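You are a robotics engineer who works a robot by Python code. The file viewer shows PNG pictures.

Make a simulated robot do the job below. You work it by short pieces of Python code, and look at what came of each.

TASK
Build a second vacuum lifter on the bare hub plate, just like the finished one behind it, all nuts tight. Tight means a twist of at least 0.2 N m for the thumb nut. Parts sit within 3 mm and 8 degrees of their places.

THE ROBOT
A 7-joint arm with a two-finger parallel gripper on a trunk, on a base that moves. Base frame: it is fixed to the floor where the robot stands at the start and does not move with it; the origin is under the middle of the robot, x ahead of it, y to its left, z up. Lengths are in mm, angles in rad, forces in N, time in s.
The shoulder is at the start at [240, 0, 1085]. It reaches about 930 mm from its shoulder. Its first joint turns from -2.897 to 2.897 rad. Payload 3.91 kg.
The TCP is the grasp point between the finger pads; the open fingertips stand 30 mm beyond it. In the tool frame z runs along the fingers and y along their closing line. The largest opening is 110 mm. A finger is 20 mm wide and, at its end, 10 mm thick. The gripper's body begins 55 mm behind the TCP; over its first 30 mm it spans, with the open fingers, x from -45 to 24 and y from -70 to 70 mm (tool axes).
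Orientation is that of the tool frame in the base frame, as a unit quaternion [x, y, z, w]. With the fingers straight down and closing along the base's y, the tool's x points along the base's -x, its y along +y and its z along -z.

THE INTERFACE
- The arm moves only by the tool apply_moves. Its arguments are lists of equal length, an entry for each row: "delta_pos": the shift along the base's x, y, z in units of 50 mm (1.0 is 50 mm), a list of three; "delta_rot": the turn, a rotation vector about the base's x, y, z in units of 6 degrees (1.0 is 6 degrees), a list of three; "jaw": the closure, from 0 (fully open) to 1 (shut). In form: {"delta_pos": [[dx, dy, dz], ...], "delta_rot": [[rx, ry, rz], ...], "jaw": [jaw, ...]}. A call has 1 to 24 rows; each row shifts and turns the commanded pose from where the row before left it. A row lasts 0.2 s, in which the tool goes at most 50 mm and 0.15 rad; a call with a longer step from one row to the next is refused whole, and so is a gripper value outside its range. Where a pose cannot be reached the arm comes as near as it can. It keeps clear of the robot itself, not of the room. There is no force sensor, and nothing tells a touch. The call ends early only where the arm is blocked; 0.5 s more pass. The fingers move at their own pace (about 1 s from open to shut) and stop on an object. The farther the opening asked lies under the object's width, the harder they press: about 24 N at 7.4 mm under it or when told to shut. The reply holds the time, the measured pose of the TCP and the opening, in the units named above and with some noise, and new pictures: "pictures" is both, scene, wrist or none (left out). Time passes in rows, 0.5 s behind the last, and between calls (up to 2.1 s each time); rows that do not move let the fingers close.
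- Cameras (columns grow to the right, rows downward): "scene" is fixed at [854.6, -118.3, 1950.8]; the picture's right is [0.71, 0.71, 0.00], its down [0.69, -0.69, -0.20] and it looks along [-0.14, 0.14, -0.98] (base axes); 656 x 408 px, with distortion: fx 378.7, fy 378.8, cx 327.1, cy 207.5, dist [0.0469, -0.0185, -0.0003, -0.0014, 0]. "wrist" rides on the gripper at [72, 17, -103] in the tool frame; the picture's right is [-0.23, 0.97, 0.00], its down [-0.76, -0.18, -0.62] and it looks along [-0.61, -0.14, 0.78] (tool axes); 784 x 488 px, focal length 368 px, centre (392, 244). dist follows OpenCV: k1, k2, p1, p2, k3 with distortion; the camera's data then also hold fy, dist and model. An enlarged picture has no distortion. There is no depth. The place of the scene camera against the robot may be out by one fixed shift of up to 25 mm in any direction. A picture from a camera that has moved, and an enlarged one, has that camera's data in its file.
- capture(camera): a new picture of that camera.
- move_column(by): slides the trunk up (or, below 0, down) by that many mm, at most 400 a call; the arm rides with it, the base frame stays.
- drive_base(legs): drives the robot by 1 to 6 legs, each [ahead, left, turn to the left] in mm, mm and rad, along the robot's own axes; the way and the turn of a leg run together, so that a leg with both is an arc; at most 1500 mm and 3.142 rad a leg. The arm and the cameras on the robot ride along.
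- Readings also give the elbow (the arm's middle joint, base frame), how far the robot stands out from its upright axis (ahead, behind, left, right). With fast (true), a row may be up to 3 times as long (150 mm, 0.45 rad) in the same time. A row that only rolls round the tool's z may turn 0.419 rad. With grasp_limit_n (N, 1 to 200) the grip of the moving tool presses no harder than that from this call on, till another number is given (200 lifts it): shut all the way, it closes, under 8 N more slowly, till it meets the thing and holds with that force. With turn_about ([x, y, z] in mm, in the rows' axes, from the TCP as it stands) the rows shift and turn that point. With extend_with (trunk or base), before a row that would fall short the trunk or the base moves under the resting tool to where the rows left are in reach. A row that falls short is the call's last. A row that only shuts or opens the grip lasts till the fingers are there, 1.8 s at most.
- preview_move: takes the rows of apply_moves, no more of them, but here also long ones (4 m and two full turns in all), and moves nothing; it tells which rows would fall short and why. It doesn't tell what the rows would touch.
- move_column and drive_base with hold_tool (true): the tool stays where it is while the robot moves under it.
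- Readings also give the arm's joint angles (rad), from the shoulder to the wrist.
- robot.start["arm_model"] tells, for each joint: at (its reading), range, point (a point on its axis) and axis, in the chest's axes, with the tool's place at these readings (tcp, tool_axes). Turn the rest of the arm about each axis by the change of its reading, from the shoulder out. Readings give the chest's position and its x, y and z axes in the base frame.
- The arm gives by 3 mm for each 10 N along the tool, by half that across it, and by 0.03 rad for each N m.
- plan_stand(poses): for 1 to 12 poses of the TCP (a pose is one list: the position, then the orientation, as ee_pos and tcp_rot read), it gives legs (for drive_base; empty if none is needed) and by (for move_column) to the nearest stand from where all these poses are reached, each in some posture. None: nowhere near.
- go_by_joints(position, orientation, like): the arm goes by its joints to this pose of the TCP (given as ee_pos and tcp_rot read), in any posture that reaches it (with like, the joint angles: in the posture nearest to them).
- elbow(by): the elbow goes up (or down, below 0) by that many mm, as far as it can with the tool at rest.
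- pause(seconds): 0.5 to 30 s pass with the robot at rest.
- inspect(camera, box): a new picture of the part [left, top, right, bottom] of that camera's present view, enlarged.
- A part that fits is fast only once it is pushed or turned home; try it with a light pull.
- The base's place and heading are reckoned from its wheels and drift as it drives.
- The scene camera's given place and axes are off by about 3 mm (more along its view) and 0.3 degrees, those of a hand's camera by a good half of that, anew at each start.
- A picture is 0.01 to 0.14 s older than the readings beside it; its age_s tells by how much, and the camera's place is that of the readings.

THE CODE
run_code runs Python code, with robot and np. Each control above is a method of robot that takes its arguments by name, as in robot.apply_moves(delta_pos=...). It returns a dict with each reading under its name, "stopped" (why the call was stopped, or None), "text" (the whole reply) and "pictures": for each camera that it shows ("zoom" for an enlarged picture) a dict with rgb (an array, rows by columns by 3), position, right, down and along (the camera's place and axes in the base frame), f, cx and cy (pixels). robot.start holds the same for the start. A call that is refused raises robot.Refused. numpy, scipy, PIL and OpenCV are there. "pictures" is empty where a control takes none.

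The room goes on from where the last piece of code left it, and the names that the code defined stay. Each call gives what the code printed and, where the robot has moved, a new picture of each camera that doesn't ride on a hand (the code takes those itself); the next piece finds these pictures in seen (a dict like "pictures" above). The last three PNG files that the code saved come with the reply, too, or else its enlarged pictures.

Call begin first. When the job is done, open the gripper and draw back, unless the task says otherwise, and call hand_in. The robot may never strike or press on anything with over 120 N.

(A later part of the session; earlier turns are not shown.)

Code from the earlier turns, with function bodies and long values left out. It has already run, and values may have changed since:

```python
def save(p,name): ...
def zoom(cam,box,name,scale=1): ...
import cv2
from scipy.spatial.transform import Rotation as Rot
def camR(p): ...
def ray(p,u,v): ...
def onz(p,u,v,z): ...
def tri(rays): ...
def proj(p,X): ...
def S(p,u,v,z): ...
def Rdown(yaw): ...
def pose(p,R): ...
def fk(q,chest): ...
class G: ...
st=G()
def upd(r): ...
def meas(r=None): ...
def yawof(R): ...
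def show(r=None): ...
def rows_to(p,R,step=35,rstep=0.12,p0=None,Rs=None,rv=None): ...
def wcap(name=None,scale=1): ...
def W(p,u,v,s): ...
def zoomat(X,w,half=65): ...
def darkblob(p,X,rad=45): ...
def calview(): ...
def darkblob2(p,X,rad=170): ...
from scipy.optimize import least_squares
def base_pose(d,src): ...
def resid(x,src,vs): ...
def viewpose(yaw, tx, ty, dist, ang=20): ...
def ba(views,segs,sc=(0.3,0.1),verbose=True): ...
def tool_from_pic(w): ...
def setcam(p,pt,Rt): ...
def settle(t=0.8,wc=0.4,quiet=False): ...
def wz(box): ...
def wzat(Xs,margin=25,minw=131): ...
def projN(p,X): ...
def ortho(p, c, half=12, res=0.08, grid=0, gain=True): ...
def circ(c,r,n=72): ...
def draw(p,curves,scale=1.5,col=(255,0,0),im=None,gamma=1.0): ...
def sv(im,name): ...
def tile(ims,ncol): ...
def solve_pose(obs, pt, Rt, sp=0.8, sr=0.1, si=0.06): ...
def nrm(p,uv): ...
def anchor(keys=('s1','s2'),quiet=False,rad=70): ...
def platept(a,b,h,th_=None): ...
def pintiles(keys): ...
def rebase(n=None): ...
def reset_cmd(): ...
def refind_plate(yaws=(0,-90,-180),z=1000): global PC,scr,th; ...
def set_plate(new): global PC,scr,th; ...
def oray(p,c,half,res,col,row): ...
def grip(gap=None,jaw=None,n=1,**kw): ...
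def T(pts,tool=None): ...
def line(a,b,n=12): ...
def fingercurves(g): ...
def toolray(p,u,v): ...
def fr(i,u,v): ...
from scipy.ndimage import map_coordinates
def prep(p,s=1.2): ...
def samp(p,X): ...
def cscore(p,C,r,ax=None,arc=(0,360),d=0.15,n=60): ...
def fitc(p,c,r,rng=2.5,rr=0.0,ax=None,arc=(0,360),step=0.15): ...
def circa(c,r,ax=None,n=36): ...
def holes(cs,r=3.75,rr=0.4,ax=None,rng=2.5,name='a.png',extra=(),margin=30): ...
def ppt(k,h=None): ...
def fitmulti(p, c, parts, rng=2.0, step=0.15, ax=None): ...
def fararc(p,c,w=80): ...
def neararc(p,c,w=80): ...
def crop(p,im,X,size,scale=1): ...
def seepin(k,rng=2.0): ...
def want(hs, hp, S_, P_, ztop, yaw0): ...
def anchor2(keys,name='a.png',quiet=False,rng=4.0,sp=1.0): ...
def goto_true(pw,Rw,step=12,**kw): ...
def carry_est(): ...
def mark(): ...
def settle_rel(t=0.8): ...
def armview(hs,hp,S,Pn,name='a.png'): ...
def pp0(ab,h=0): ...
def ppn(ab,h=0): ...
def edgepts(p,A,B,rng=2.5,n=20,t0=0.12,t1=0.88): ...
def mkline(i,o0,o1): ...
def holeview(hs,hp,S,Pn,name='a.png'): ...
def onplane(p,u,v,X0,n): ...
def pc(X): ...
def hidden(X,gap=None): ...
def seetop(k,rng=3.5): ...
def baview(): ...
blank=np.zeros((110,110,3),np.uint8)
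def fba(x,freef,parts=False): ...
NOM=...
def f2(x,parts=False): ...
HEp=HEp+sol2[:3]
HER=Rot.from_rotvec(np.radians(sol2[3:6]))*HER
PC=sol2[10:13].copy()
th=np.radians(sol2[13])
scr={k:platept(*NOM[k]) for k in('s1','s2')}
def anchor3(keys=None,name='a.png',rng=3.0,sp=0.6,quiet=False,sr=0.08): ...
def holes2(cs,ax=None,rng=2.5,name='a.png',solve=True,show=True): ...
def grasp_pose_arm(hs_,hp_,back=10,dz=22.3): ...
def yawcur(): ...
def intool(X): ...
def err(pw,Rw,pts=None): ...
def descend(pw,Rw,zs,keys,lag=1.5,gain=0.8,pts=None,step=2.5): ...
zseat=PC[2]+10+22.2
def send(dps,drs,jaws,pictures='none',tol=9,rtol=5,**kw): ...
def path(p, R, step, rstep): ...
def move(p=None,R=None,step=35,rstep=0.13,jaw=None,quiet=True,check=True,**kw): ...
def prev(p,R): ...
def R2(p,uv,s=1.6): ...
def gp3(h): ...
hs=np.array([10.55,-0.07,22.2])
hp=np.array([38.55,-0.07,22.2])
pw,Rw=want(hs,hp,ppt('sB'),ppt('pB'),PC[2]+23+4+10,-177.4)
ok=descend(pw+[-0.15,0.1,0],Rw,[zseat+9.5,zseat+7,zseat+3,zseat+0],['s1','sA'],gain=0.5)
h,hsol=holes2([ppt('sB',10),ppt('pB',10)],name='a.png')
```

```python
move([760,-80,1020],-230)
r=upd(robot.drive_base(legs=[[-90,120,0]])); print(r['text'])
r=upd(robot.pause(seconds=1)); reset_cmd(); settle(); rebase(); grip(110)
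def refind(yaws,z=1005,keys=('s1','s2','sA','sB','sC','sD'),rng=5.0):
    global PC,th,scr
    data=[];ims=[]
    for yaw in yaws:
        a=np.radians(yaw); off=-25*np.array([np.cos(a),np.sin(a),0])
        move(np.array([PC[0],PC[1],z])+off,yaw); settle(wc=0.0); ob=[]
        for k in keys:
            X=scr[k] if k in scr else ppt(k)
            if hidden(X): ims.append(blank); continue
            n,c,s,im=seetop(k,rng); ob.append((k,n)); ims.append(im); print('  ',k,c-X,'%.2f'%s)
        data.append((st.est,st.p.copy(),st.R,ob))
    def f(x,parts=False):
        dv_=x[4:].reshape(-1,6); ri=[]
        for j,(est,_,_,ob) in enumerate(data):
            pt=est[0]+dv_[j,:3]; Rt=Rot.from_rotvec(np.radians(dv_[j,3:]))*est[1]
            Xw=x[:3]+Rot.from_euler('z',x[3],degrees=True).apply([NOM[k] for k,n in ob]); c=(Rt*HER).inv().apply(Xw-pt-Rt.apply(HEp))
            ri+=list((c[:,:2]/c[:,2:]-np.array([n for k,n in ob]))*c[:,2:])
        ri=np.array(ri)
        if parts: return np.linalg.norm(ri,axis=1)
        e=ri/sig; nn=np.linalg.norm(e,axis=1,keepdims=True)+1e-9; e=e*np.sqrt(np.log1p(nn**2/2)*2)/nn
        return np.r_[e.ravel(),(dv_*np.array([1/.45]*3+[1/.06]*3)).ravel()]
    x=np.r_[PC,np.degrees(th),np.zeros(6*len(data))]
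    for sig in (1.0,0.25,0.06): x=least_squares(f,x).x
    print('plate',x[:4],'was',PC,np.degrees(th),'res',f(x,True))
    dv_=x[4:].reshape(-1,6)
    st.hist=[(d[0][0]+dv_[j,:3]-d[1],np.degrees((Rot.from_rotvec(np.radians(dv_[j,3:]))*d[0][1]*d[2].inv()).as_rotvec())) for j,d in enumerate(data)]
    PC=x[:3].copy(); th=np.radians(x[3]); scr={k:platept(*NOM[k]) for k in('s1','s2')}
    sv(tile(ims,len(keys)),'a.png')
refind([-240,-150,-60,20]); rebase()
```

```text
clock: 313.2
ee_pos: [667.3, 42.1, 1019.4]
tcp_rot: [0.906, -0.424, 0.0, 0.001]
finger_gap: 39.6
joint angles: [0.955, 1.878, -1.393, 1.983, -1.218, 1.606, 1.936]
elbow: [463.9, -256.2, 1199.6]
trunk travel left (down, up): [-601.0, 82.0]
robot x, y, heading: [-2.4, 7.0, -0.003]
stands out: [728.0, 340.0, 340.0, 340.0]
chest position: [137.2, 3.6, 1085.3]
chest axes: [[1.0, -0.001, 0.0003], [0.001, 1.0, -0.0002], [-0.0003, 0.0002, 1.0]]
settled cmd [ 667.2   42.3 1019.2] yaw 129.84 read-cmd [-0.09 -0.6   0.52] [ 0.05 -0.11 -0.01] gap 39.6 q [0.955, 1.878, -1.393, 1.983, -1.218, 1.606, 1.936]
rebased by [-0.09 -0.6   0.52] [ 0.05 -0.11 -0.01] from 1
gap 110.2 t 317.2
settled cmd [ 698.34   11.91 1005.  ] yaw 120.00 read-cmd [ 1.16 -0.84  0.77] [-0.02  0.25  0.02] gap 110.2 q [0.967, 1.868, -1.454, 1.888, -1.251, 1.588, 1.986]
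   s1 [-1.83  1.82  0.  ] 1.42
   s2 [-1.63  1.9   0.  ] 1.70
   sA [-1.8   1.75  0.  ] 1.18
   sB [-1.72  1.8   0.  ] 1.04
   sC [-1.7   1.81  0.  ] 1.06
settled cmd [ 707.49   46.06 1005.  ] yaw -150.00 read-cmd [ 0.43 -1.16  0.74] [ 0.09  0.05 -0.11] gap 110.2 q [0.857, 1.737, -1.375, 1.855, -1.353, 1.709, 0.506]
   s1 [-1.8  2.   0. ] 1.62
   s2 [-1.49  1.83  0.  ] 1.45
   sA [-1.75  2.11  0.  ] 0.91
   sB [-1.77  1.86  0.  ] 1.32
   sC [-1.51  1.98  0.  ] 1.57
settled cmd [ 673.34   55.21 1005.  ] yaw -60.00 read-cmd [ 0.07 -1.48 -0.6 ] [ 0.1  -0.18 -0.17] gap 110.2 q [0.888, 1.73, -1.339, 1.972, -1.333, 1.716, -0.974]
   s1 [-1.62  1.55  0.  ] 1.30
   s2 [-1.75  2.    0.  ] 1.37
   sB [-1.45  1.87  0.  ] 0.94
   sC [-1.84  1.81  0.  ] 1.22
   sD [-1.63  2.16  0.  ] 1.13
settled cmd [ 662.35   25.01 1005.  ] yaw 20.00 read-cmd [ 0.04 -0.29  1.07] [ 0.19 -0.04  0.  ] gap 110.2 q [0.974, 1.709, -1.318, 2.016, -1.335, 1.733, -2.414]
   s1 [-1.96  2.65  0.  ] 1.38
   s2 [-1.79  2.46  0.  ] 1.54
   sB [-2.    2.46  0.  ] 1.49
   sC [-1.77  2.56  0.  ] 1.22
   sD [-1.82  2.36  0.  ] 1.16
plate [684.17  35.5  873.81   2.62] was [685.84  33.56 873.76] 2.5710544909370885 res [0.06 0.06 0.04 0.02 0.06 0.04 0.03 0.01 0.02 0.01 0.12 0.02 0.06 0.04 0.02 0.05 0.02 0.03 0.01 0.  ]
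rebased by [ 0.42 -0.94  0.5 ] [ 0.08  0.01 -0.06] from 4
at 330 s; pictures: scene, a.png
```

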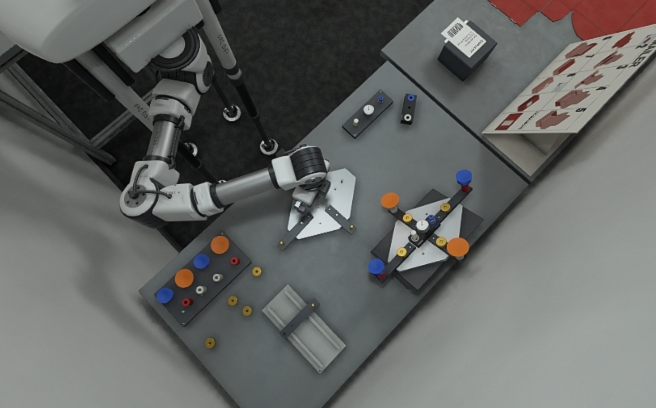

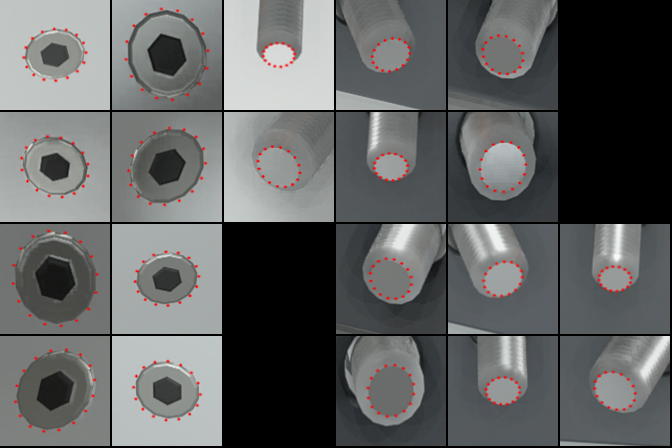

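```python
grip(42)
move([760,-150,1010],-180)
move([872,-253,990],-270)
move([872,-253,940],-270,step=15); settle()
h,hsol=holes2([[872.2,-262.6,891.7],[872.0,-290.6,891.7]],rng=3.5)
pg,Rg=grasp_pose_arm(h[0],h[1],back=12); print(pg,yawof(Rg))
mark(); goto_true(pg+[0,0,12],Rg); settle_rel()
h,hsol=holes2(h,name=None); sv(st.w['rgb'],'b.png')
```

```text
gap 41.7 t 331.2
settled cmd [ 872. -253.  940.] yaw 90.00 read-cmd [0.92 0.12 1.15] [-0.2  -0.16 -0.02] gap 41.7 q [0.78, 1.789, -1.861, 0.833, -1.218, 1.508, 1.576]
  holes [ 872.09 -262.43  891.7 ] [ 871.78 -290.6   891.7 ] spacing 28.17 dir -90.63 tool [ 9.4   0.54 49.01] [37.57  0.85 49.07]
  scaled [ 872.   -262.81  892.63] [ 871.69 -290.81  892.63] tool [ 9.79  0.63 48.08] [37.79  0.93 48.13]
[ 872.22 -250.43  914.  ] 89.36894152404223
settled cmd [ 871.67 -250.5   925.31] yaw 89.38 read-cmd [ 0.76 -0.51  1.65] [0.04 0.11 0.18] gap 41.7 q [0.78, 1.772, -1.868, 0.838, -1.22, 1.494, 1.59]
  holes [ 872.   -262.52  891.7 ] [ 871.77 -290.47  891.7 ] spacing 27.95 dir -90.47 tool [12.09  0.09 34.3 ] [40.04  0.01 34.3 ]
  scaled [ 872.03 -262.42  891.45] [ 871.8  -290.41  891.45] tool [11.99  0.06 34.55] [39.99 -0.02 34.55]
at 344 s; pictures: scene, a.png, b.png
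```

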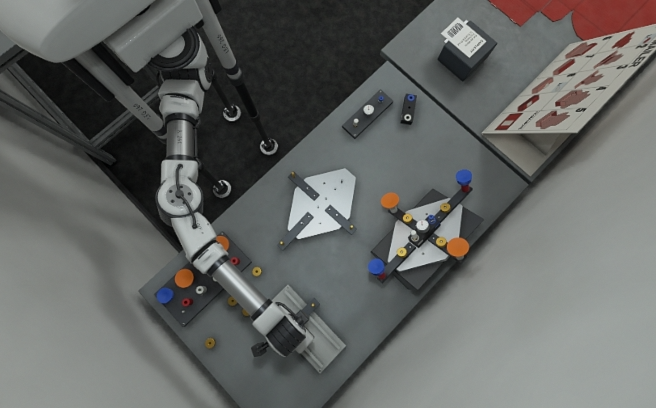

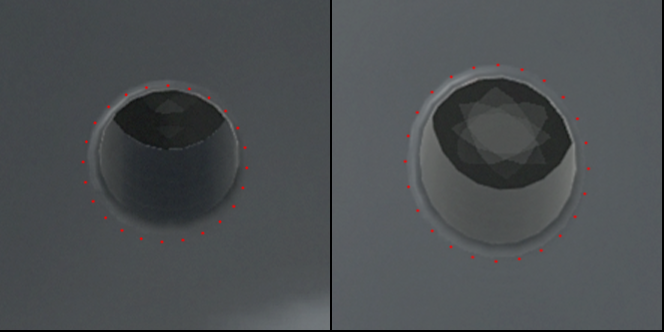

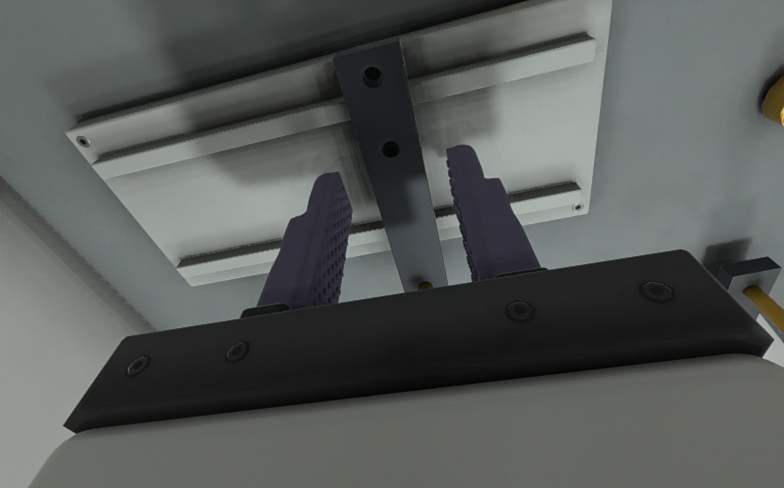

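```python
pg,Rg=grasp_pose_arm(h[0],h[1],back=12); goto_true(pg,Rg,step=5); settle_rel(); h,hsol=holes2(h,name=None)
grip(jaw=1.0); settle_rel(); h,hsol=holes2(h,name=None); ht=intool(h)
move(st.p+[0,0,20],step=6); move([st.p[0],st.p[1],995],step=20); settle()
h,hsol=holes2(T(ht),name='a.png'); hs,hp=intool(hsol); print(hs,hp)
pw,Rw=want(hs,hp,ppt('sA'),ppt('pA'),PC[2]+23+4+10,-267.4); print(pw,yawof(Rw))
move([720,-150,1000],-268,step=25)
move([pw[0],pw[1],1000],Rw,step=25)
move(pw+[0,0,8],Rw,step=15); settle()
h,hsol=holes2(T(ht),name=None)
anchor3(['s1'],name='b.png'); sv(st.w['rgb'],'c.png')
```

```text
settled cmd [ 871.55 -250.6   913.31] yaw 89.54 read-cmd [2.23 1.28 0.97] [0.04 0.09 0.01] gap 41.7 q [0.782, 1.756, -1.874, 0.846, -1.227, 1.477, 1.595]
  holes [ 871.89 -263.3   891.7 ] [ 871.7  -291.28  891.7 ] spacing 27.98 dir -90.40 tool [12.77  0.1  22.3 ] [40.75  0.07 22.3 ]
  scaled [ 871.9  -263.25  891.61] [ 871.71 -291.25  891.61] tool [12.73  0.09 22.4 ] [40.73  0.05 22.4 ]
gap 23.6 t 346.9
settled cmd [ 871.55 -250.6   913.31] yaw 89.54 read-cmd [2.21 1.31 0.99] [0.06 0.08 0.  ] gap 23.6 q [0.782, 1.756, -1.873, 0.846, -1.227, 1.477, 1.595]
  holes [ 872.23 -263.25  891.7 ] [ 871.99 -291.2   891.7 ] spacing 27.95 dir -90.49 tool [12.72 -0.24 22.3 ] [40.68 -0.23 22.3 ]
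  scaled [ 872.26 -263.15  891.49] [ 872.02 -291.15  891.49] tool [12.62 -0.26 22.51] [40.62 -0.26 22.51]
settled cmd [ 871.55 -250.6   995.  ] yaw 89.54 read-cmd [ 0.48 -0.35  0.04] [-0.02  0.16  0.02] gap 23.6 q [0.756, 1.852, -1.833, 0.77, -1.189, 1.6, 1.559]
  holes [ 871.74 -263.55  972.7 ] [ 871.65 -291.45  972.65] spacing 27.90 dir -90.19 tool [12.78 -0.08 22.3 ] [40.69 -0.21 22.3 ]
  scaled [ 871.8  -263.34  972.26] [ 871.7  -291.34  972.21] tool [12.57 -0.14 22.74] [40.57 -0.26 22.74]
[12.57 -0.14 22.74] [40.57 -0.26 22.74]
[679.63 132.97 933.55] 92.3619738201153
settled cmd [679.63 132.97 941.55] yaw 92.36 read-cmd [1.68 0.1  0.49] [ 0.01  0.22 -0.06] gap 23.6 q [0.693, 1.881, -1.625, 1.934, -1.295, 1.415, 2.74]
  holes [681.18 120.29 919.55] [682.42  92.37 919.54] spacing 27.94 dir -87.46 tool [12.76 -0.07 22.3 ] [40.7  -0.18 22.3 ]
  scaled [681.21 120.41 919.29] [682.45  92.44 919.29] tool [12.64 -0.11 22.56] [40.64 -0.21 22.56]
   s1 hidden
at 358 s; pictures: scene, a.png, c.png
```

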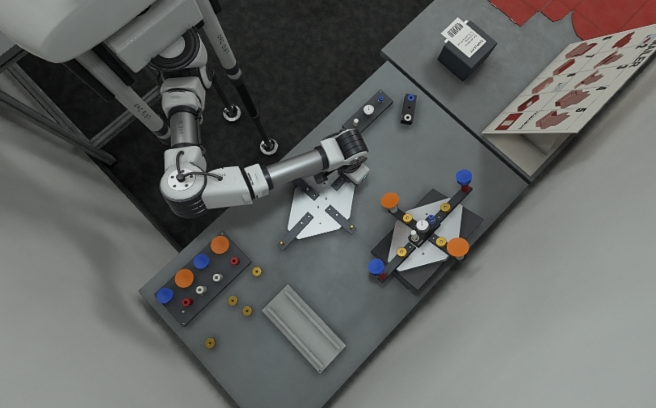

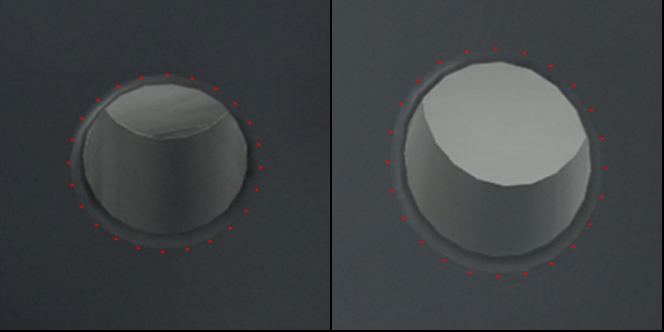

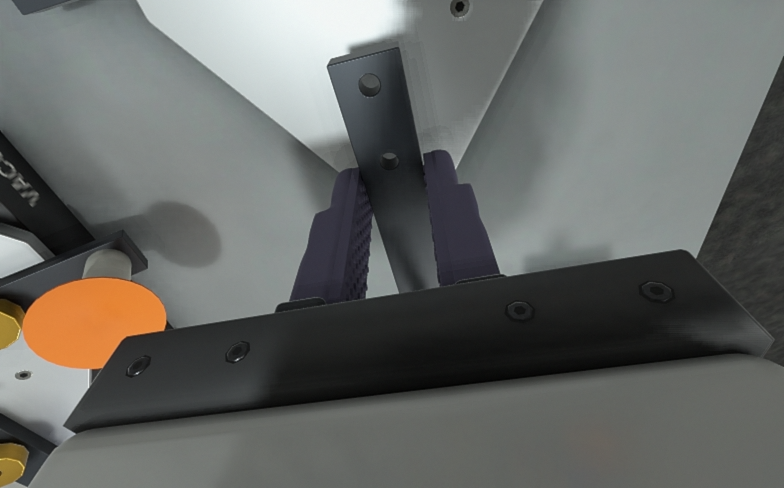

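```python
def hidden(X,gap=None):
    gap=st.last['finger_gap'] if gap is None else gap
    pt,Rt=st.est; Y=Rt.inv().apply(X-pt); o=HEp
    uv=proj(st.w,X)
    if not(10<uv[0]<774 and 4<uv[1]<476): return True
    S_=o+(Y-o)*np.linspace(0.05,1,200)[:,None]
    x,y,z=S_.T; ay=np.abs(y)-gap/2
    if np.any((z>-56)&(z<31)&(np.abs(x)<12.5)&(ay>-2.5)&(ay<np.where(z>10,13,21))): return True
    if uv[1]>335-(uv[0]-120)*85/570-10: return True
    return False
anchor3(['s1'],name='b.png')
hs=np.array([12.68,-0.11,22.45]); hp=np.array([40.68,-0.21,22.45]); zseat=PC[2]+10+22.45
pw,Rw=want(hs,hp,ppt('sA'),ppt('pA'),PC[2]+23+4+10,-267.4)
ok=descend(pw,Rw,[zseat+30,zseat+27,zseat+25,zseat+24],['s1'],gain=0.7,lag=2)
holeview(hs,hp,'sA','pA'); sv(st.atiles[0],'c.png')
```

```text
s1 off [-0.15  0.13  0.  ] score 1.25
  anchored [ 0.14 -0.12 -0.03 -0.   -0.    0.  ] res {'s1': 0.0}  true-cmd [ 1.15 -0.06  0.26] [ 0.    0.13 -0.04]
  anchored [-0.15  0.04  0.03  0.    0.   -0.  ] res {'s1': 0.0}  true-cmd [ 1.16  0.56 -0.41] [ 0.03  0.11 -0.04]
  ERR tcp [ 0.36  0.57 -0.68] rot [ 0.03  0.11 -0.09] 
  anchored [ 0.14  0.22  0.01  0.   -0.   -0.  ] res {'s1': 0.0}  true-cmd [0.17 0.86 0.27] [ 0.04  0.14 -0.06]
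  ERR tcp [-0.88  0.47  0.69] rot [ 0.04  0.14 -0.12] 
  anchored [ 0.01  0.43  0.06  0.    0.   -0.  ] res {'s1': 0.0}  true-cmd [-0.1   0.87  0.49] [ 0.01  0.14 -0.03]
  ERR tcp [-0.53  0.15  0.21] rot [ 0.01  0.14 -0.08] 
  anchored [-0.52  0.23  0.1   0.    0.01 -0.01] res {'s1': 0.0}  true-cmd [-0.44  0.92  0.27] [ 0.02  0.15 -0.05]
  ERR tcp [-0.5   0.1  -0.21] rot [ 0.02  0.15 -0.1 ]
at 363 s; pictures: scene, b.png, a.png, c.png
```

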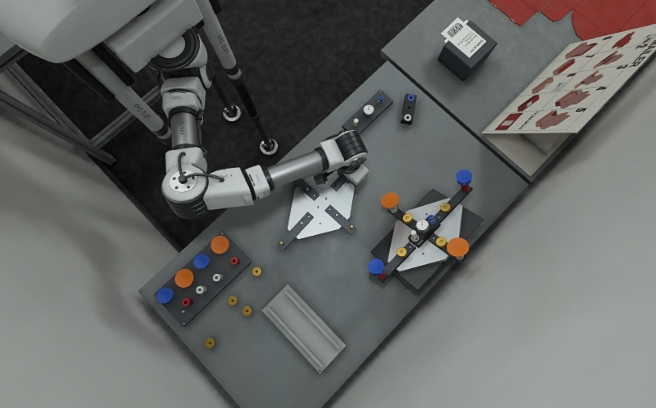

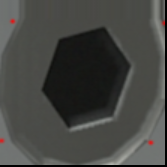

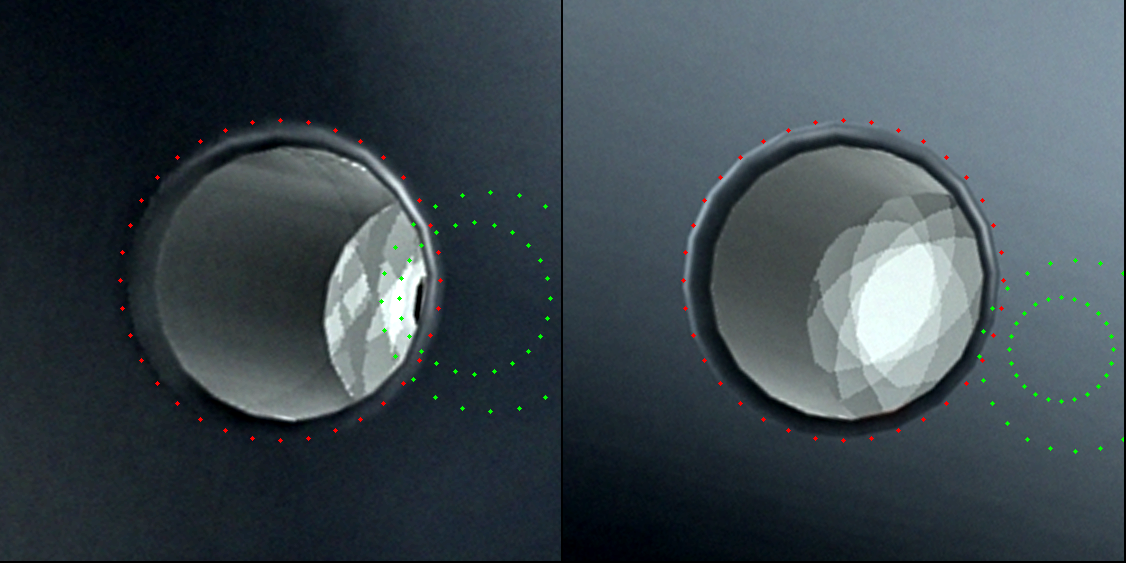

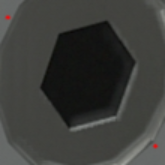

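```python
ok=descend(pw,Rw,[zseat+21,zseat+16,zseat+11],['s1'],gain=0.7,lag=2)
holeview(hs,hp,'sA','pA')
```

```text
anchored [ 0.04  0.74  0.1   0.01  0.   -0.  ] res {'s1': 0.0}  true-cmd [0.07 1.18 0.8 ] [ 0.01  0.12 -0.05]
  ERR tcp [0.36 0.29 0.53] rot [ 0.01  0.12 -0.1 ] 
  anchored [ 0.1   0.41  0.04  0.   -0.   -0.  ] res {'s1': 0.0}  true-cmd [ 0.51  1.57 -0.01] [ 0.02  0.12 -0.05]
  ERR tcp [ 0.55  0.47 -0.81] rot [ 0.02  0.12 -0.1 ] 
  anchored [-0.31  0.1   0.06  0.    0.   -0.  ] res {'s1': 0.0}  true-cmd [-0.27  0.58  0.77] [ 0.03  0.12 -0.03]
  ERR tcp [-0.61 -0.85  0.77] rot [ 0.03  0.12 -0.08]
at 367 s; pictures: scene, a.png
```

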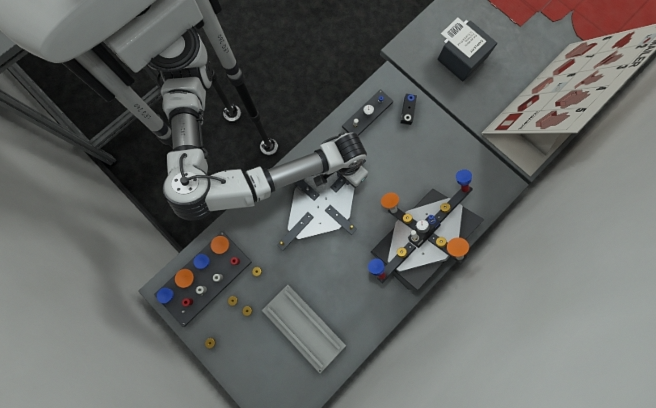

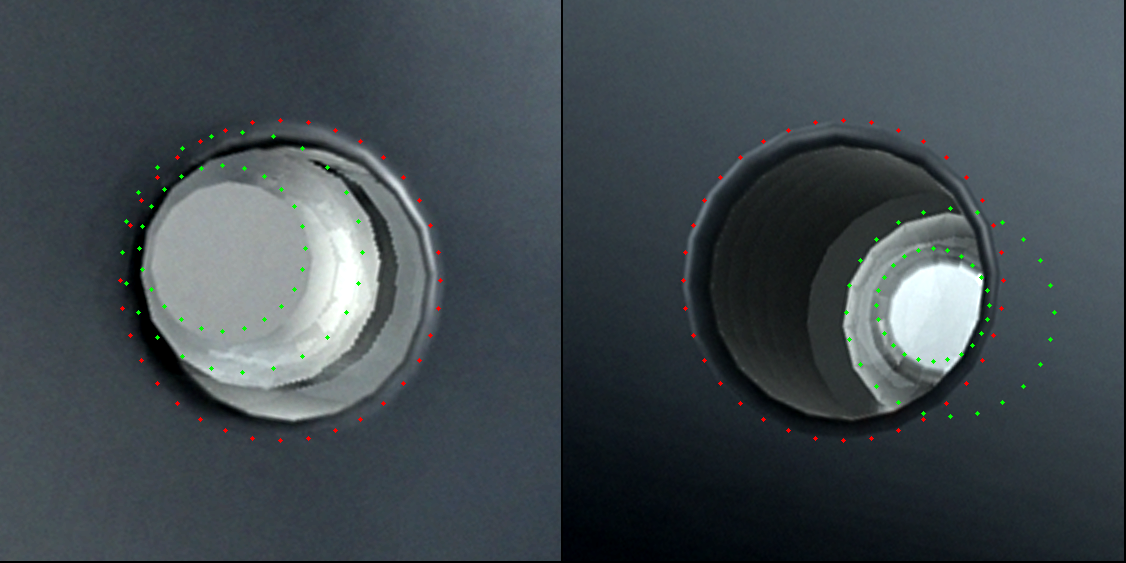

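```python
ok=descend(pw+[-0.3,-0.2,0],Rw,[zseat+9.5,zseat+7,zseat+3,zseat+0],['s1'],gain=0.4,lag=2)
holeview(hs,hp,'sA','pA')
```

```text
anchored [ 0.15  0.21  0.01  0.   -0.    0.  ] res {'s1': 0.0}  true-cmd [0.08 0.51 1.04] [ 0.05  0.12 -0.05]
  ERR tcp [ 0.17 -0.46  0.27] rot [ 0.05  0.12 -0.1 ] 
  anchored [ 0.03  0.26  0.04  0.    0.   -0.  ] res {'s1': 0.0}  true-cmd [0.09 0.48 2.07] [-0.03  0.08 -0.05]
  ERR tcp [ 0.1  -0.3   1.04] rot [-0.03  0.08 -0.1 ] 
  anchored [ 0.48  0.39 -0.01  0.   -0.    0.  ] res {'s1': 0.0}  true-cmd [0.78 0.92 0.47] [ 0.    0.09 -0.03]
  ERR tcp [ 0.75  0.26 -1.6 ] rot [ 0.    0.09 -0.08] 
  anchored [ 0.14  0.02 -0.02  0.   -0.    0.  ] res {'s1': 0.0}  true-cmd [0.47 0.54 0.36] [ 0.01  0.04 -0.08]
  ERR tcp [ 0.14 -0.22 -0.11] rot [ 0.01  0.04 -0.13]
at 372 s; pictures: scene, a.png
```

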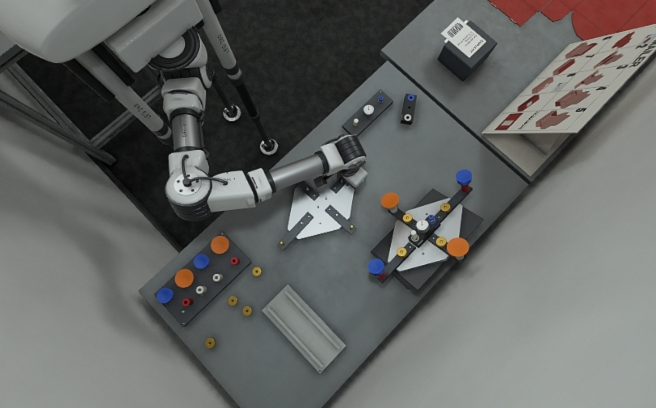

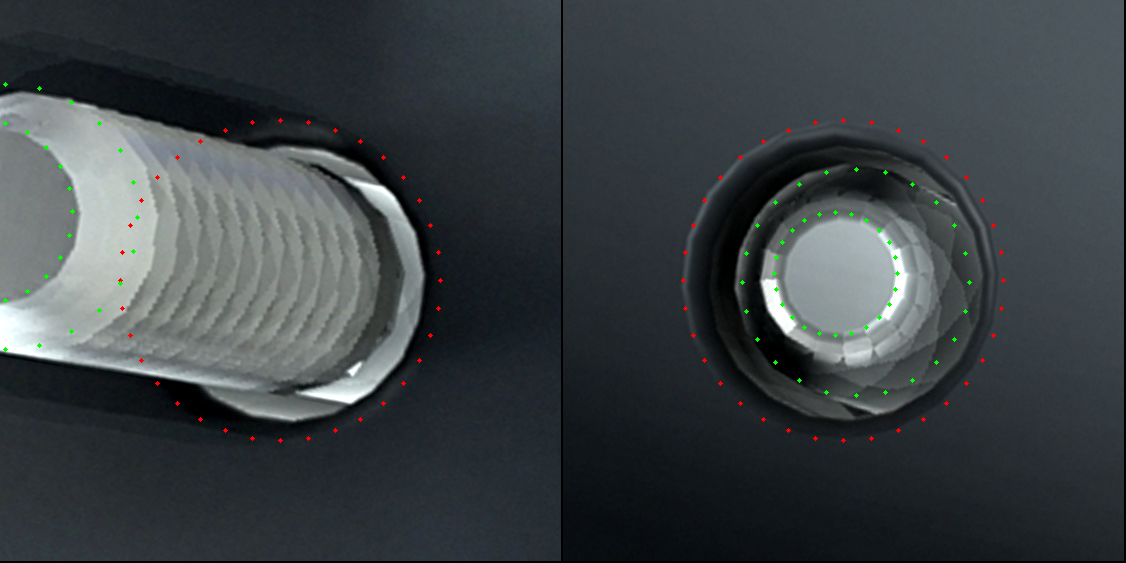

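```python
move(st.p+[0,0,-0.5]); grip(40); move(st.p+[0,0,25],step=8); settle(); anchor3(['s1'],name=None)
h,hsol=holes2([ppt('sA',10),ppt('pA',10)],name='a.png'); print([pc(x) for x in h])
move([st.p[0],st.p[1],1000],step=20); grip(110)
move([730,-250,1000],-200)
nv_=[]
for p_,y_ in [([735,-330,985],-180),([725,-370,985],-90)]:
    move(p_,y_); settle(); nv_.append(st.w)
sv(tile([ortho(w,[715,-335,874],(80,140),0.4,gain=False) for w in nv_],1),'b.png')
```

```text
gap 39.6 t 373.4
settled cmd [679.02 132.11 930.29] yaw 92.36 read-cmd [ 1.04 -0.4   0.21] [ 0.    0.1  -0.04] gap 39.6 q [0.691, 1.873, -1.648, 1.946, -1.312, 1.393, 2.747]
   s1 off [ 0.53 -0.55  0.  ] score 1.27
  anchored [-0.49  0.51  0.14  0.01  0.01 -0.01] res {'s1': 0.0}  true-cmd [0.14 0.27 0.26] [ 0.01  0.07 -0.04]
  holes [679.86 119.87 883.81] [680.93  91.52 883.81] spacing 28.37 dir -87.84 tool [12.54 -0.26 46.73] [40.91 -0.18 46.73]
  scaled [679.7  119.08 885.77] [680.75  91.1  885.77] tool [13.33 -0.06 44.77] [41.33  0.02 44.77]
[array([-0.45, 84.47, 10.  ]), array([-0.68, 56.11, 10.  ])]
gap 110.2 t 377.9
settled cmd [ 735. -330.  985.] yaw -180.00 read-cmd [0.24 0.55 0.  ] [0.14 0.02 0.41] gap 110.2 q [1.265, 1.71, -1.466, 1.34, -1.456, 1.705, 0.082]
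settled cmd [ 725. -370.  985.] yaw -90.00 read-cmd [-0.34  0.27  0.8 ] [ 0.18  0.06 -0.  ] gap 110.2 q [1.288, 1.689, -1.442, 1.26, -1.492, 1.73, -1.585]
at 387 s; pictures: scene, a.png, b.png
```

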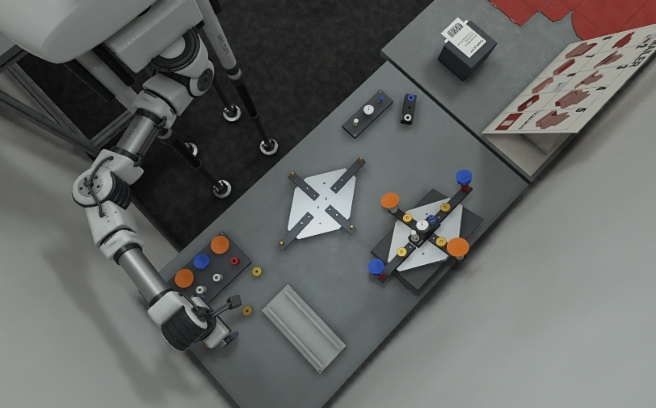

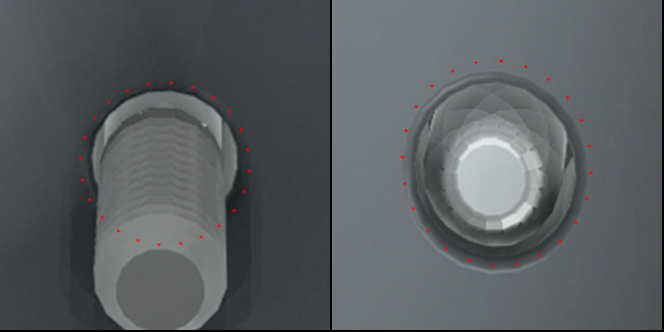

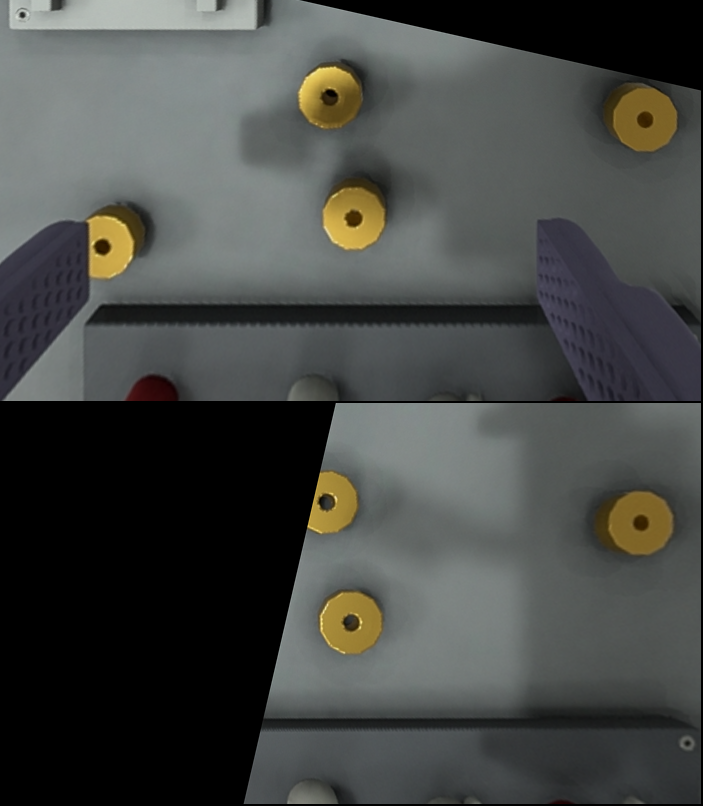

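```python
nuts={1:np.array([696.6,-235.8,874.5]),2:np.array([707.6,-335.8,874.5]),3:np.array([756.2,-327,874.5]),4:np.array([747.2,-452,874.5])}
def poly12(c,R,phi,n=6,t0=0.15):
    a=np.radians(phi+30*np.arange(13)); V=np.stack([np.cos(a),np.sin(a),0*a],-1)*R
    t=np.linspace(t0,1-t0,n)[None,:,None]; Pn=V[:-1,None]+(V[1:]-V[:-1])[:,None]*t
    am=(a[:-1]+a[1:])/2; N=np.repeat(np.stack([np.cos(am),np.sin(am),0*am],-1)[:,None],n,1)
    return np.array(c)+Pn.reshape(-1,3),N.reshape(-1,3)
nz=[]
move([707.6,-350,950],-90); settle(); nz.append(wzat(nuts[2],minw=131))
move([715,-336,950],-180); settle(); nz.append(wzat(nuts[2],minw=131))
move([745,-336,930],(-180,Rot.from_euler('y',-20,degrees=True))); settle(); nz.append(wzat(nuts[2],minw=131))
sv(tile([ortho(p,nuts[2],20,0.06,grid=2,gain=False) for p in nz[:2]],2),'a.png'); sv(draw(nz[2],[],1.5),'b.png')
```

```text
settled cmd [ 707.6 -350.   950. ] yaw -90.00 read-cmd [0.48 1.89 0.24] [ 0.25 -0.05 -0.05] gap 110.2 q [1.353, 1.642, -1.468, 1.415, -1.513, 1.682, -1.501]
settled cmd [ 715. -336.  950.] yaw -180.00 read-cmd [ 0.55 -0.51  1.11] [ 0.11 -0.36  0.18] gap 110.2 q [1.333, 1.646, -1.484, 1.431, -1.506, 1.665, 0.099]
settled cmd [ 745. -336.  930.] yaw -180.00 read-cmd [0.88 1.75 0.07] [-0.16 -0.25  0.18] gap 110.2 q [1.007, 1.709, -1.709, 0.972, -1.401, 1.881, -0.054]
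at 394 s; pictures: scene, a.png, b.png
```

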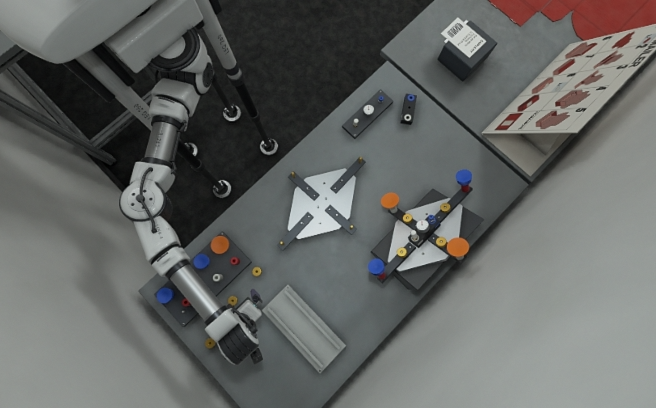

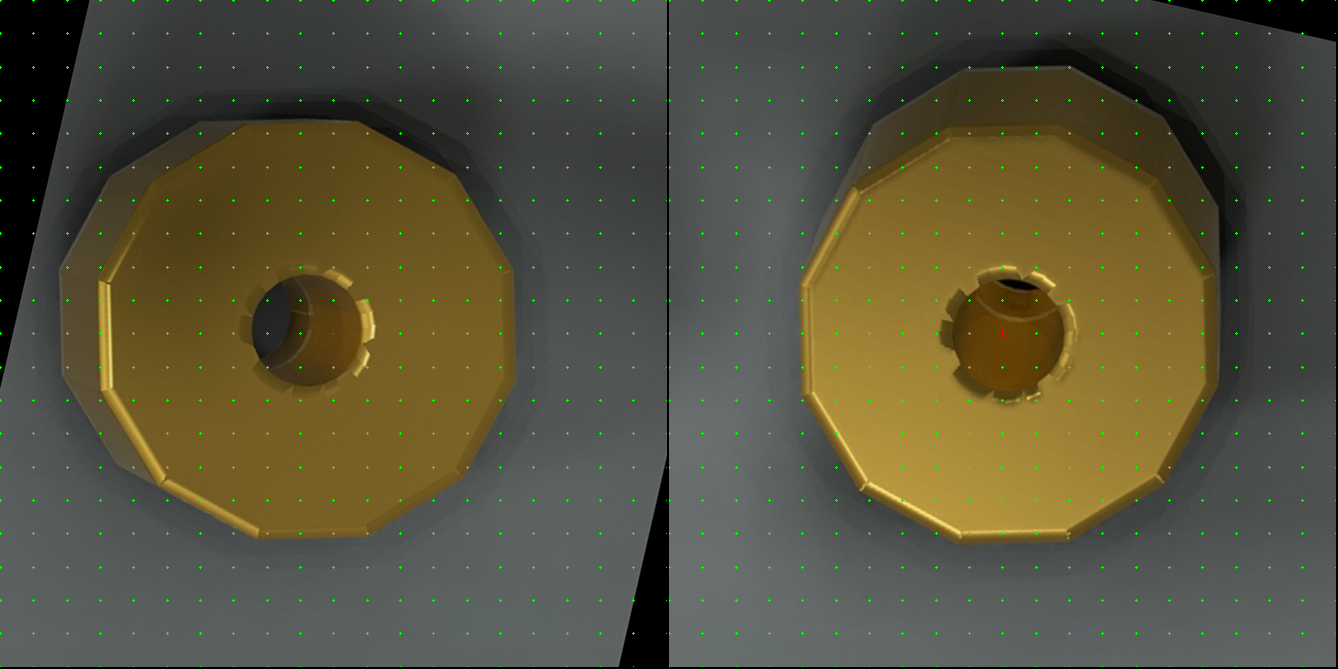

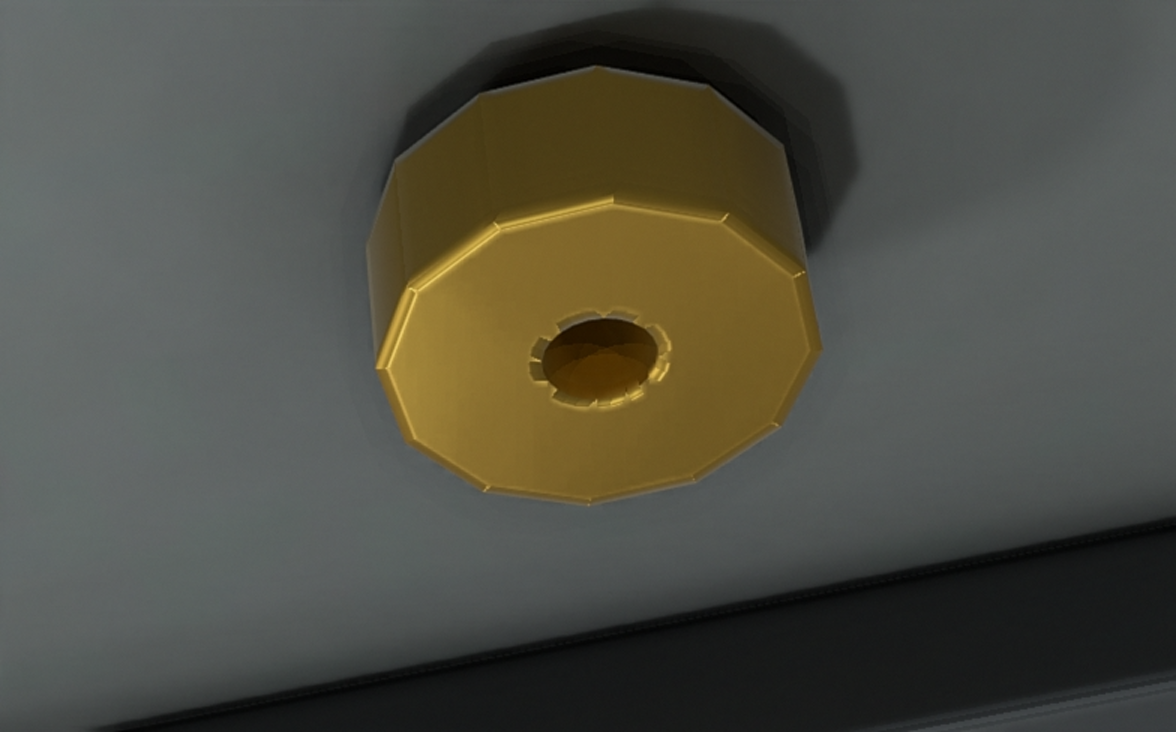

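```python
def yellow(p):
    if '_y' not in p:
        a=cv2.GaussianBlur(p['rgb'].astype(np.float32),(0,0),1.0); p['_y']=np.clip((a[...,0]-a[...,2])/(a[...,0]+a[...,2]+10),0,0.3)/0.3
    return p['_y']
def sampf(p,F,X):
    uv=projN(p,X); return map_coordinates(F,[uv[...,1],uv[...,0]],order=1,mode='nearest')
def fingerhid(X,gap):
    pt,Rt=st.est; Y=Rt.inv().apply(X-pt); S_=HEp+(Y-HEp)[:,None,:]*np.linspace(0.5,1,80)[None,:,None]
    x,y,z=S_[...,0],S_[...,1],S_[...,2]; ay=np.abs(y)-gap/2
    return np.any((z>-56)&(z<31)&(np.abs(x)<11.5)&(ay>-1.2)&(ay<np.where(z>10,13,21)),axis=1)
def nutpts(p,c,phi,R=12.95,h=12.,ax=None,mask=None):
    Pt,N=poly12([0,0,0],R,phi)
    zz=np.array([0,0,1.])
    if ax is not None: Pt=ax.apply(Pt); N=ax.apply(N); zz=ax.apply(zz)
    v=p['position']-(np.array(c)+Pt); v/=np.linalg.norm(v,axis=1)[:,None]; f=(v*N).sum(1)
    Pt=np.array(c)+Pt-np.where(f>0,h-0.3,0.3)[:,None]*zz
    return Pt,N
def nutres(p,c,phi,R=12.95,h=12.,ax=None,rng=1.5,gap=None):
    Pt,N=nutpts(p,c,phi,R,h,ax); s=np.linspace(-rng,rng,int(rng*40)+1)
    g=sampf(p,yellow(p),Pt[:,None]+s[None,:,None]*N[:,None])
    ok=(g[:,:3].mean(1)>0.6)&(g[:,-3:].mean(1)<0.3)
    if gap is not None: ok&=~fingerhid(Pt+rng*N*0.6,gap)
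    off=-rng+2*rng*((g>0.45).mean(1))
    return Pt,N,off,ok
def nutfit(ps,c,phi=None,R=12.95,h=12.,free='xyp',ax=None,gap=None,rngs=(4,2,1.0,0.7)):
    x=np.r_[c,0 if phi is None else phi,R,h]; idx=['xyzpRh'.index(k) for k in free]
    for it,rng in enumerate(rngs):
        if phi is None and it==2:
            sc=[]
            for ph in range(0,30,2):
                e=[]
                for p in ps:
                    Pt,N,off,ok=nutres(p,x[:3],ph,x[4],x[5],ax,rng,gap); e+=list(off[ok]-np.median(off[ok]))
                sc.append(np.mean(np.abs(e)))
            x[3]=2*np.argmin(sc)
        obs=[]
        for p in ps:
            Pt,N,off,ok=nutres(p,x[:3],x[3],x[4],x[5],ax,rng,gap); E=Pt+off[:,None]*N
            d=E-p['position']; obs.append((p,d,ok))
        ii=[i for i in idx if not(i==3 and phi is None and it<2) and not(i in(2,4,5) and it<1)]
        def f(y):
            xx=x.copy(); xx[ii]=y; out=[]
            zz=np.array([0,0,1.]) if ax is None else ax.apply([0,0,1.])
            for p,d,ok in obs:
                Pt,N=nutpts(p,xx[:3],xx[3],xx[4],xx[5],ax); E=p['position']+d*(((Pt-p['position'])@zz)/(d@zz))[:,None]
                out+=list(((E-Pt)*N).sum(1)[ok])
            return np.array(out)
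        s=least_squares(f,x[ii],loss='soft_l1',f_scale=0.1); x[ii]=s.x
    return x,np.sqrt(np.mean(s.fun**2)),len(s.fun)
x,e,n=nutfit(nz,nuts[2],free='xyzpRh'); print(x,e,n)
for p in nz: print(nutfit([p],x[:3],x[3],x[4],x[5],free='xyzp'))
sv(tile([draw(p,[nutpts(p,x[:3],x[3],x[4],x[5])[0]],0.8) for p in nz],2),'a.png')
```

```text
[ 706.9  -336.24  873.3    16.57   13.09   10.03] 0.14271796294926903 141
(array([ 707.61, -335.  ,  872.53,   16.25,   13.09,   10.03]), np.float64(0.06921012107310553), 69)
(array([ 707.07, -336.09,  873.73,   16.45,   13.09,   10.03]), np.float64(0.12012096062322578), 70)
(array([ 706.9 , -336.37,  873.3 ,   16.41,   13.09,   10.03]), np.float64(0.055067442206325944), 58)
at 394 s; pictures: a.png
```

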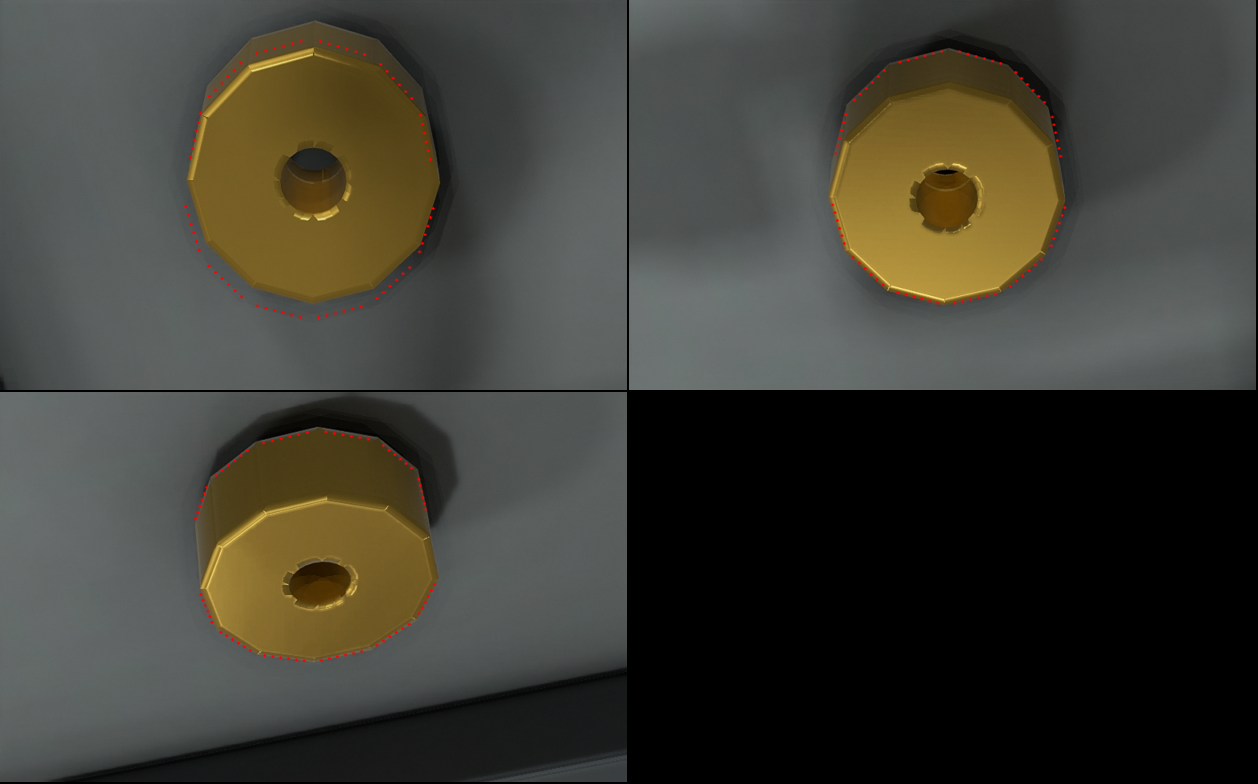

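```python
p=nz[2]; top=onz(p,613/1.5,198/1.5,873.3); o,d=ray(p,597/1.5,66/1.5)
t=((top-o)[:2]@d[:2])/(d[:2]@d[:2]); print('nut height',top[2]-(o+t*d)[2])
NR,NH=13.0,10.3
def nutlook(c,phi=None,free='xyp',gap=None,name='a.png',ax=None,rngs=(4,2,1.0,0.7)):
    p=wzat(c); x,e,n=nutfit([p],c,phi,NR,NH,free,ax=ax,gap=gap or st.last['finger_gap'],rngs=rngs)
    print('  nut',x[:4],'rms %.2f n %d'%(e,n),'tool',intool(x[:3]))
    st.nim=draw(p,[nutpts(p,x[:3],x[3],NR,NH,ax)[0],circa(x[:3],3.4,ax,16)],1.0)
    if name: sv(st.nim,name)
    return x[:3],x[3]
def flatyaw(phi,near): return near+((phi+15-near+15)%30-15)
ZN=873.3
move([720,-300,975],-150); grip(50)
c=nuts[1].copy(); c[2]=ZN
move([c[0],c[1],965],-90); move([c[0],c[1],930],-90,step=15); settle()
c,phi=nutlook(c); yw=flatyaw(phi,-90); print(yw)
mark(); goto_true(c+[0,0,42],Rdown(yw)); settle_rel(); c,phi=nutlook(c,phi,name='b.png')
```

```text
nut height 10.28681877986412
gap 51.0 t 396.5
settled cmd [ 696.6 -235.8  930. ] yaw -90.00 read-cmd [-0.65  0.58 -0.  ] [-0.25 -0.11  0.28] gap 51.0 q [1.351, 1.703, -1.552, 1.738, -1.442, 1.569, -1.189]
  nut [ 695.67 -235.27  873.3     8.06] rms 0.18 n 71 tool [ 0.33 -0.6  56.7 ]
-96.94195215157961
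settled cmd [ 696.06 -235.62  915.3 ] yaw -97.11 read-cmd [-0.94  0.99  1.92] [ 0.06 -0.01  0.51] gap 51.0 q [1.353, 1.688, -1.574, 1.738, -1.45, 1.548, -1.072]
  nut [ 695.6  -235.26  873.3     9.86] rms 0.13 n 69 tool [-0.   -0.08 42.  ]
at 402 s; pictures: scene, a.png, b.png
```

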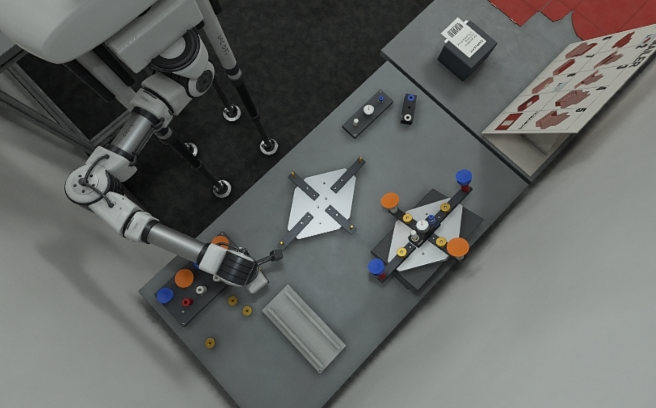

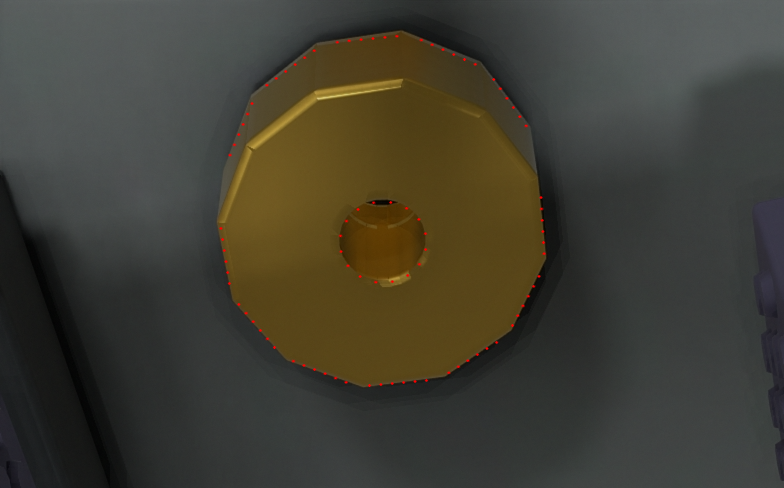

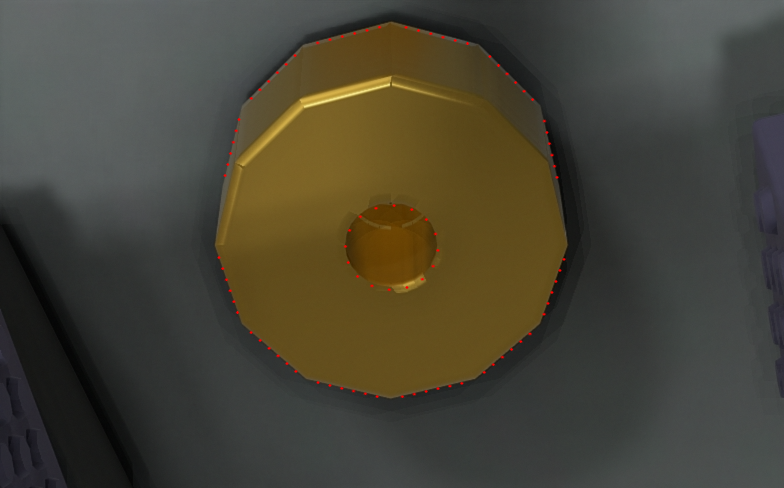

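```python
yw=flatyaw(phi,-96); goto_true(c+[0,0,22],Rdown(yw),step=7); settle_rel(); c,phi=nutlook(c,phi,name=None)
c2,phi2=nutlook(c,phi,free='xyzp',name='a.png')
grip(jaw=1.0); settle_rel(); c,phi=nutlook(c,phi,name=None); ct=intool(c)
move(st.p+[0,0,20],step=7); move([st.p[0],st.p[1],975],step=20); settle()
c,phi=nutlook(T(ct),phi,name='b.png')
```

```text
STOPPED/SHORT 9.292296123980513 0.39005146487511155 clock: 403.0
ee_pos: [696.5, -234.4, 904.5]
tcp_rot: [0.738, 0.675, -0.002, -0.003]
finger_gap: 50.0
joint angles: [1.346, 1.67, -1.595, 1.737, -1.471, 1.534, -1.096]
elbow: [349.9, -337.7, 1116.2]
joints allow a turn about the tool's z of: [4.189, -1.92]
trunk travel left (down, up): [-601.0, 82.0]
robot x, y, heading: [-2.8, 7.4, -0.003]
stands out: [757.0, 340.0, 340.0, 406.0]
chest position: [137.9, 4.1, 1083.5]
chest axes: [[1.0, -0.001, 0.0015], [0.001, 1.0, -0.0006], [-0.0015, 0.0006, 1.0]]
Traceback (most recent call last):
  File "code79", line 1, in <module>
    yw=flatyaw(phi,-96); goto_true(c+[0,0,22],Rdown(yw),step=7); settle_rel(); c,phi=nutlook(c,phi,name=None)
                         ~~~~~~~~~^^^^^^^^^^^^^^^^^^^^^^^^^^^^^
  File "code35", line 4, in goto_true
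    return move(st.p+(np.array(pw)-p),dR*st.R,step=step,quiet=True,**kw)
  File "code61", line 35, in move
    r=send(a,b,[st.jaw if jaw is None else jaw]*len(a),**kw)
  File "code61", line 16, in send
    print('STOPPED/SHORT',ep,er,r['text']); raise RuntimeError('stopped')
                                            ^^^^^^^^^^^^^^^^^^^^^^^^^^^^^
RuntimeError: stopped
at 403 s; pictures: scene
```

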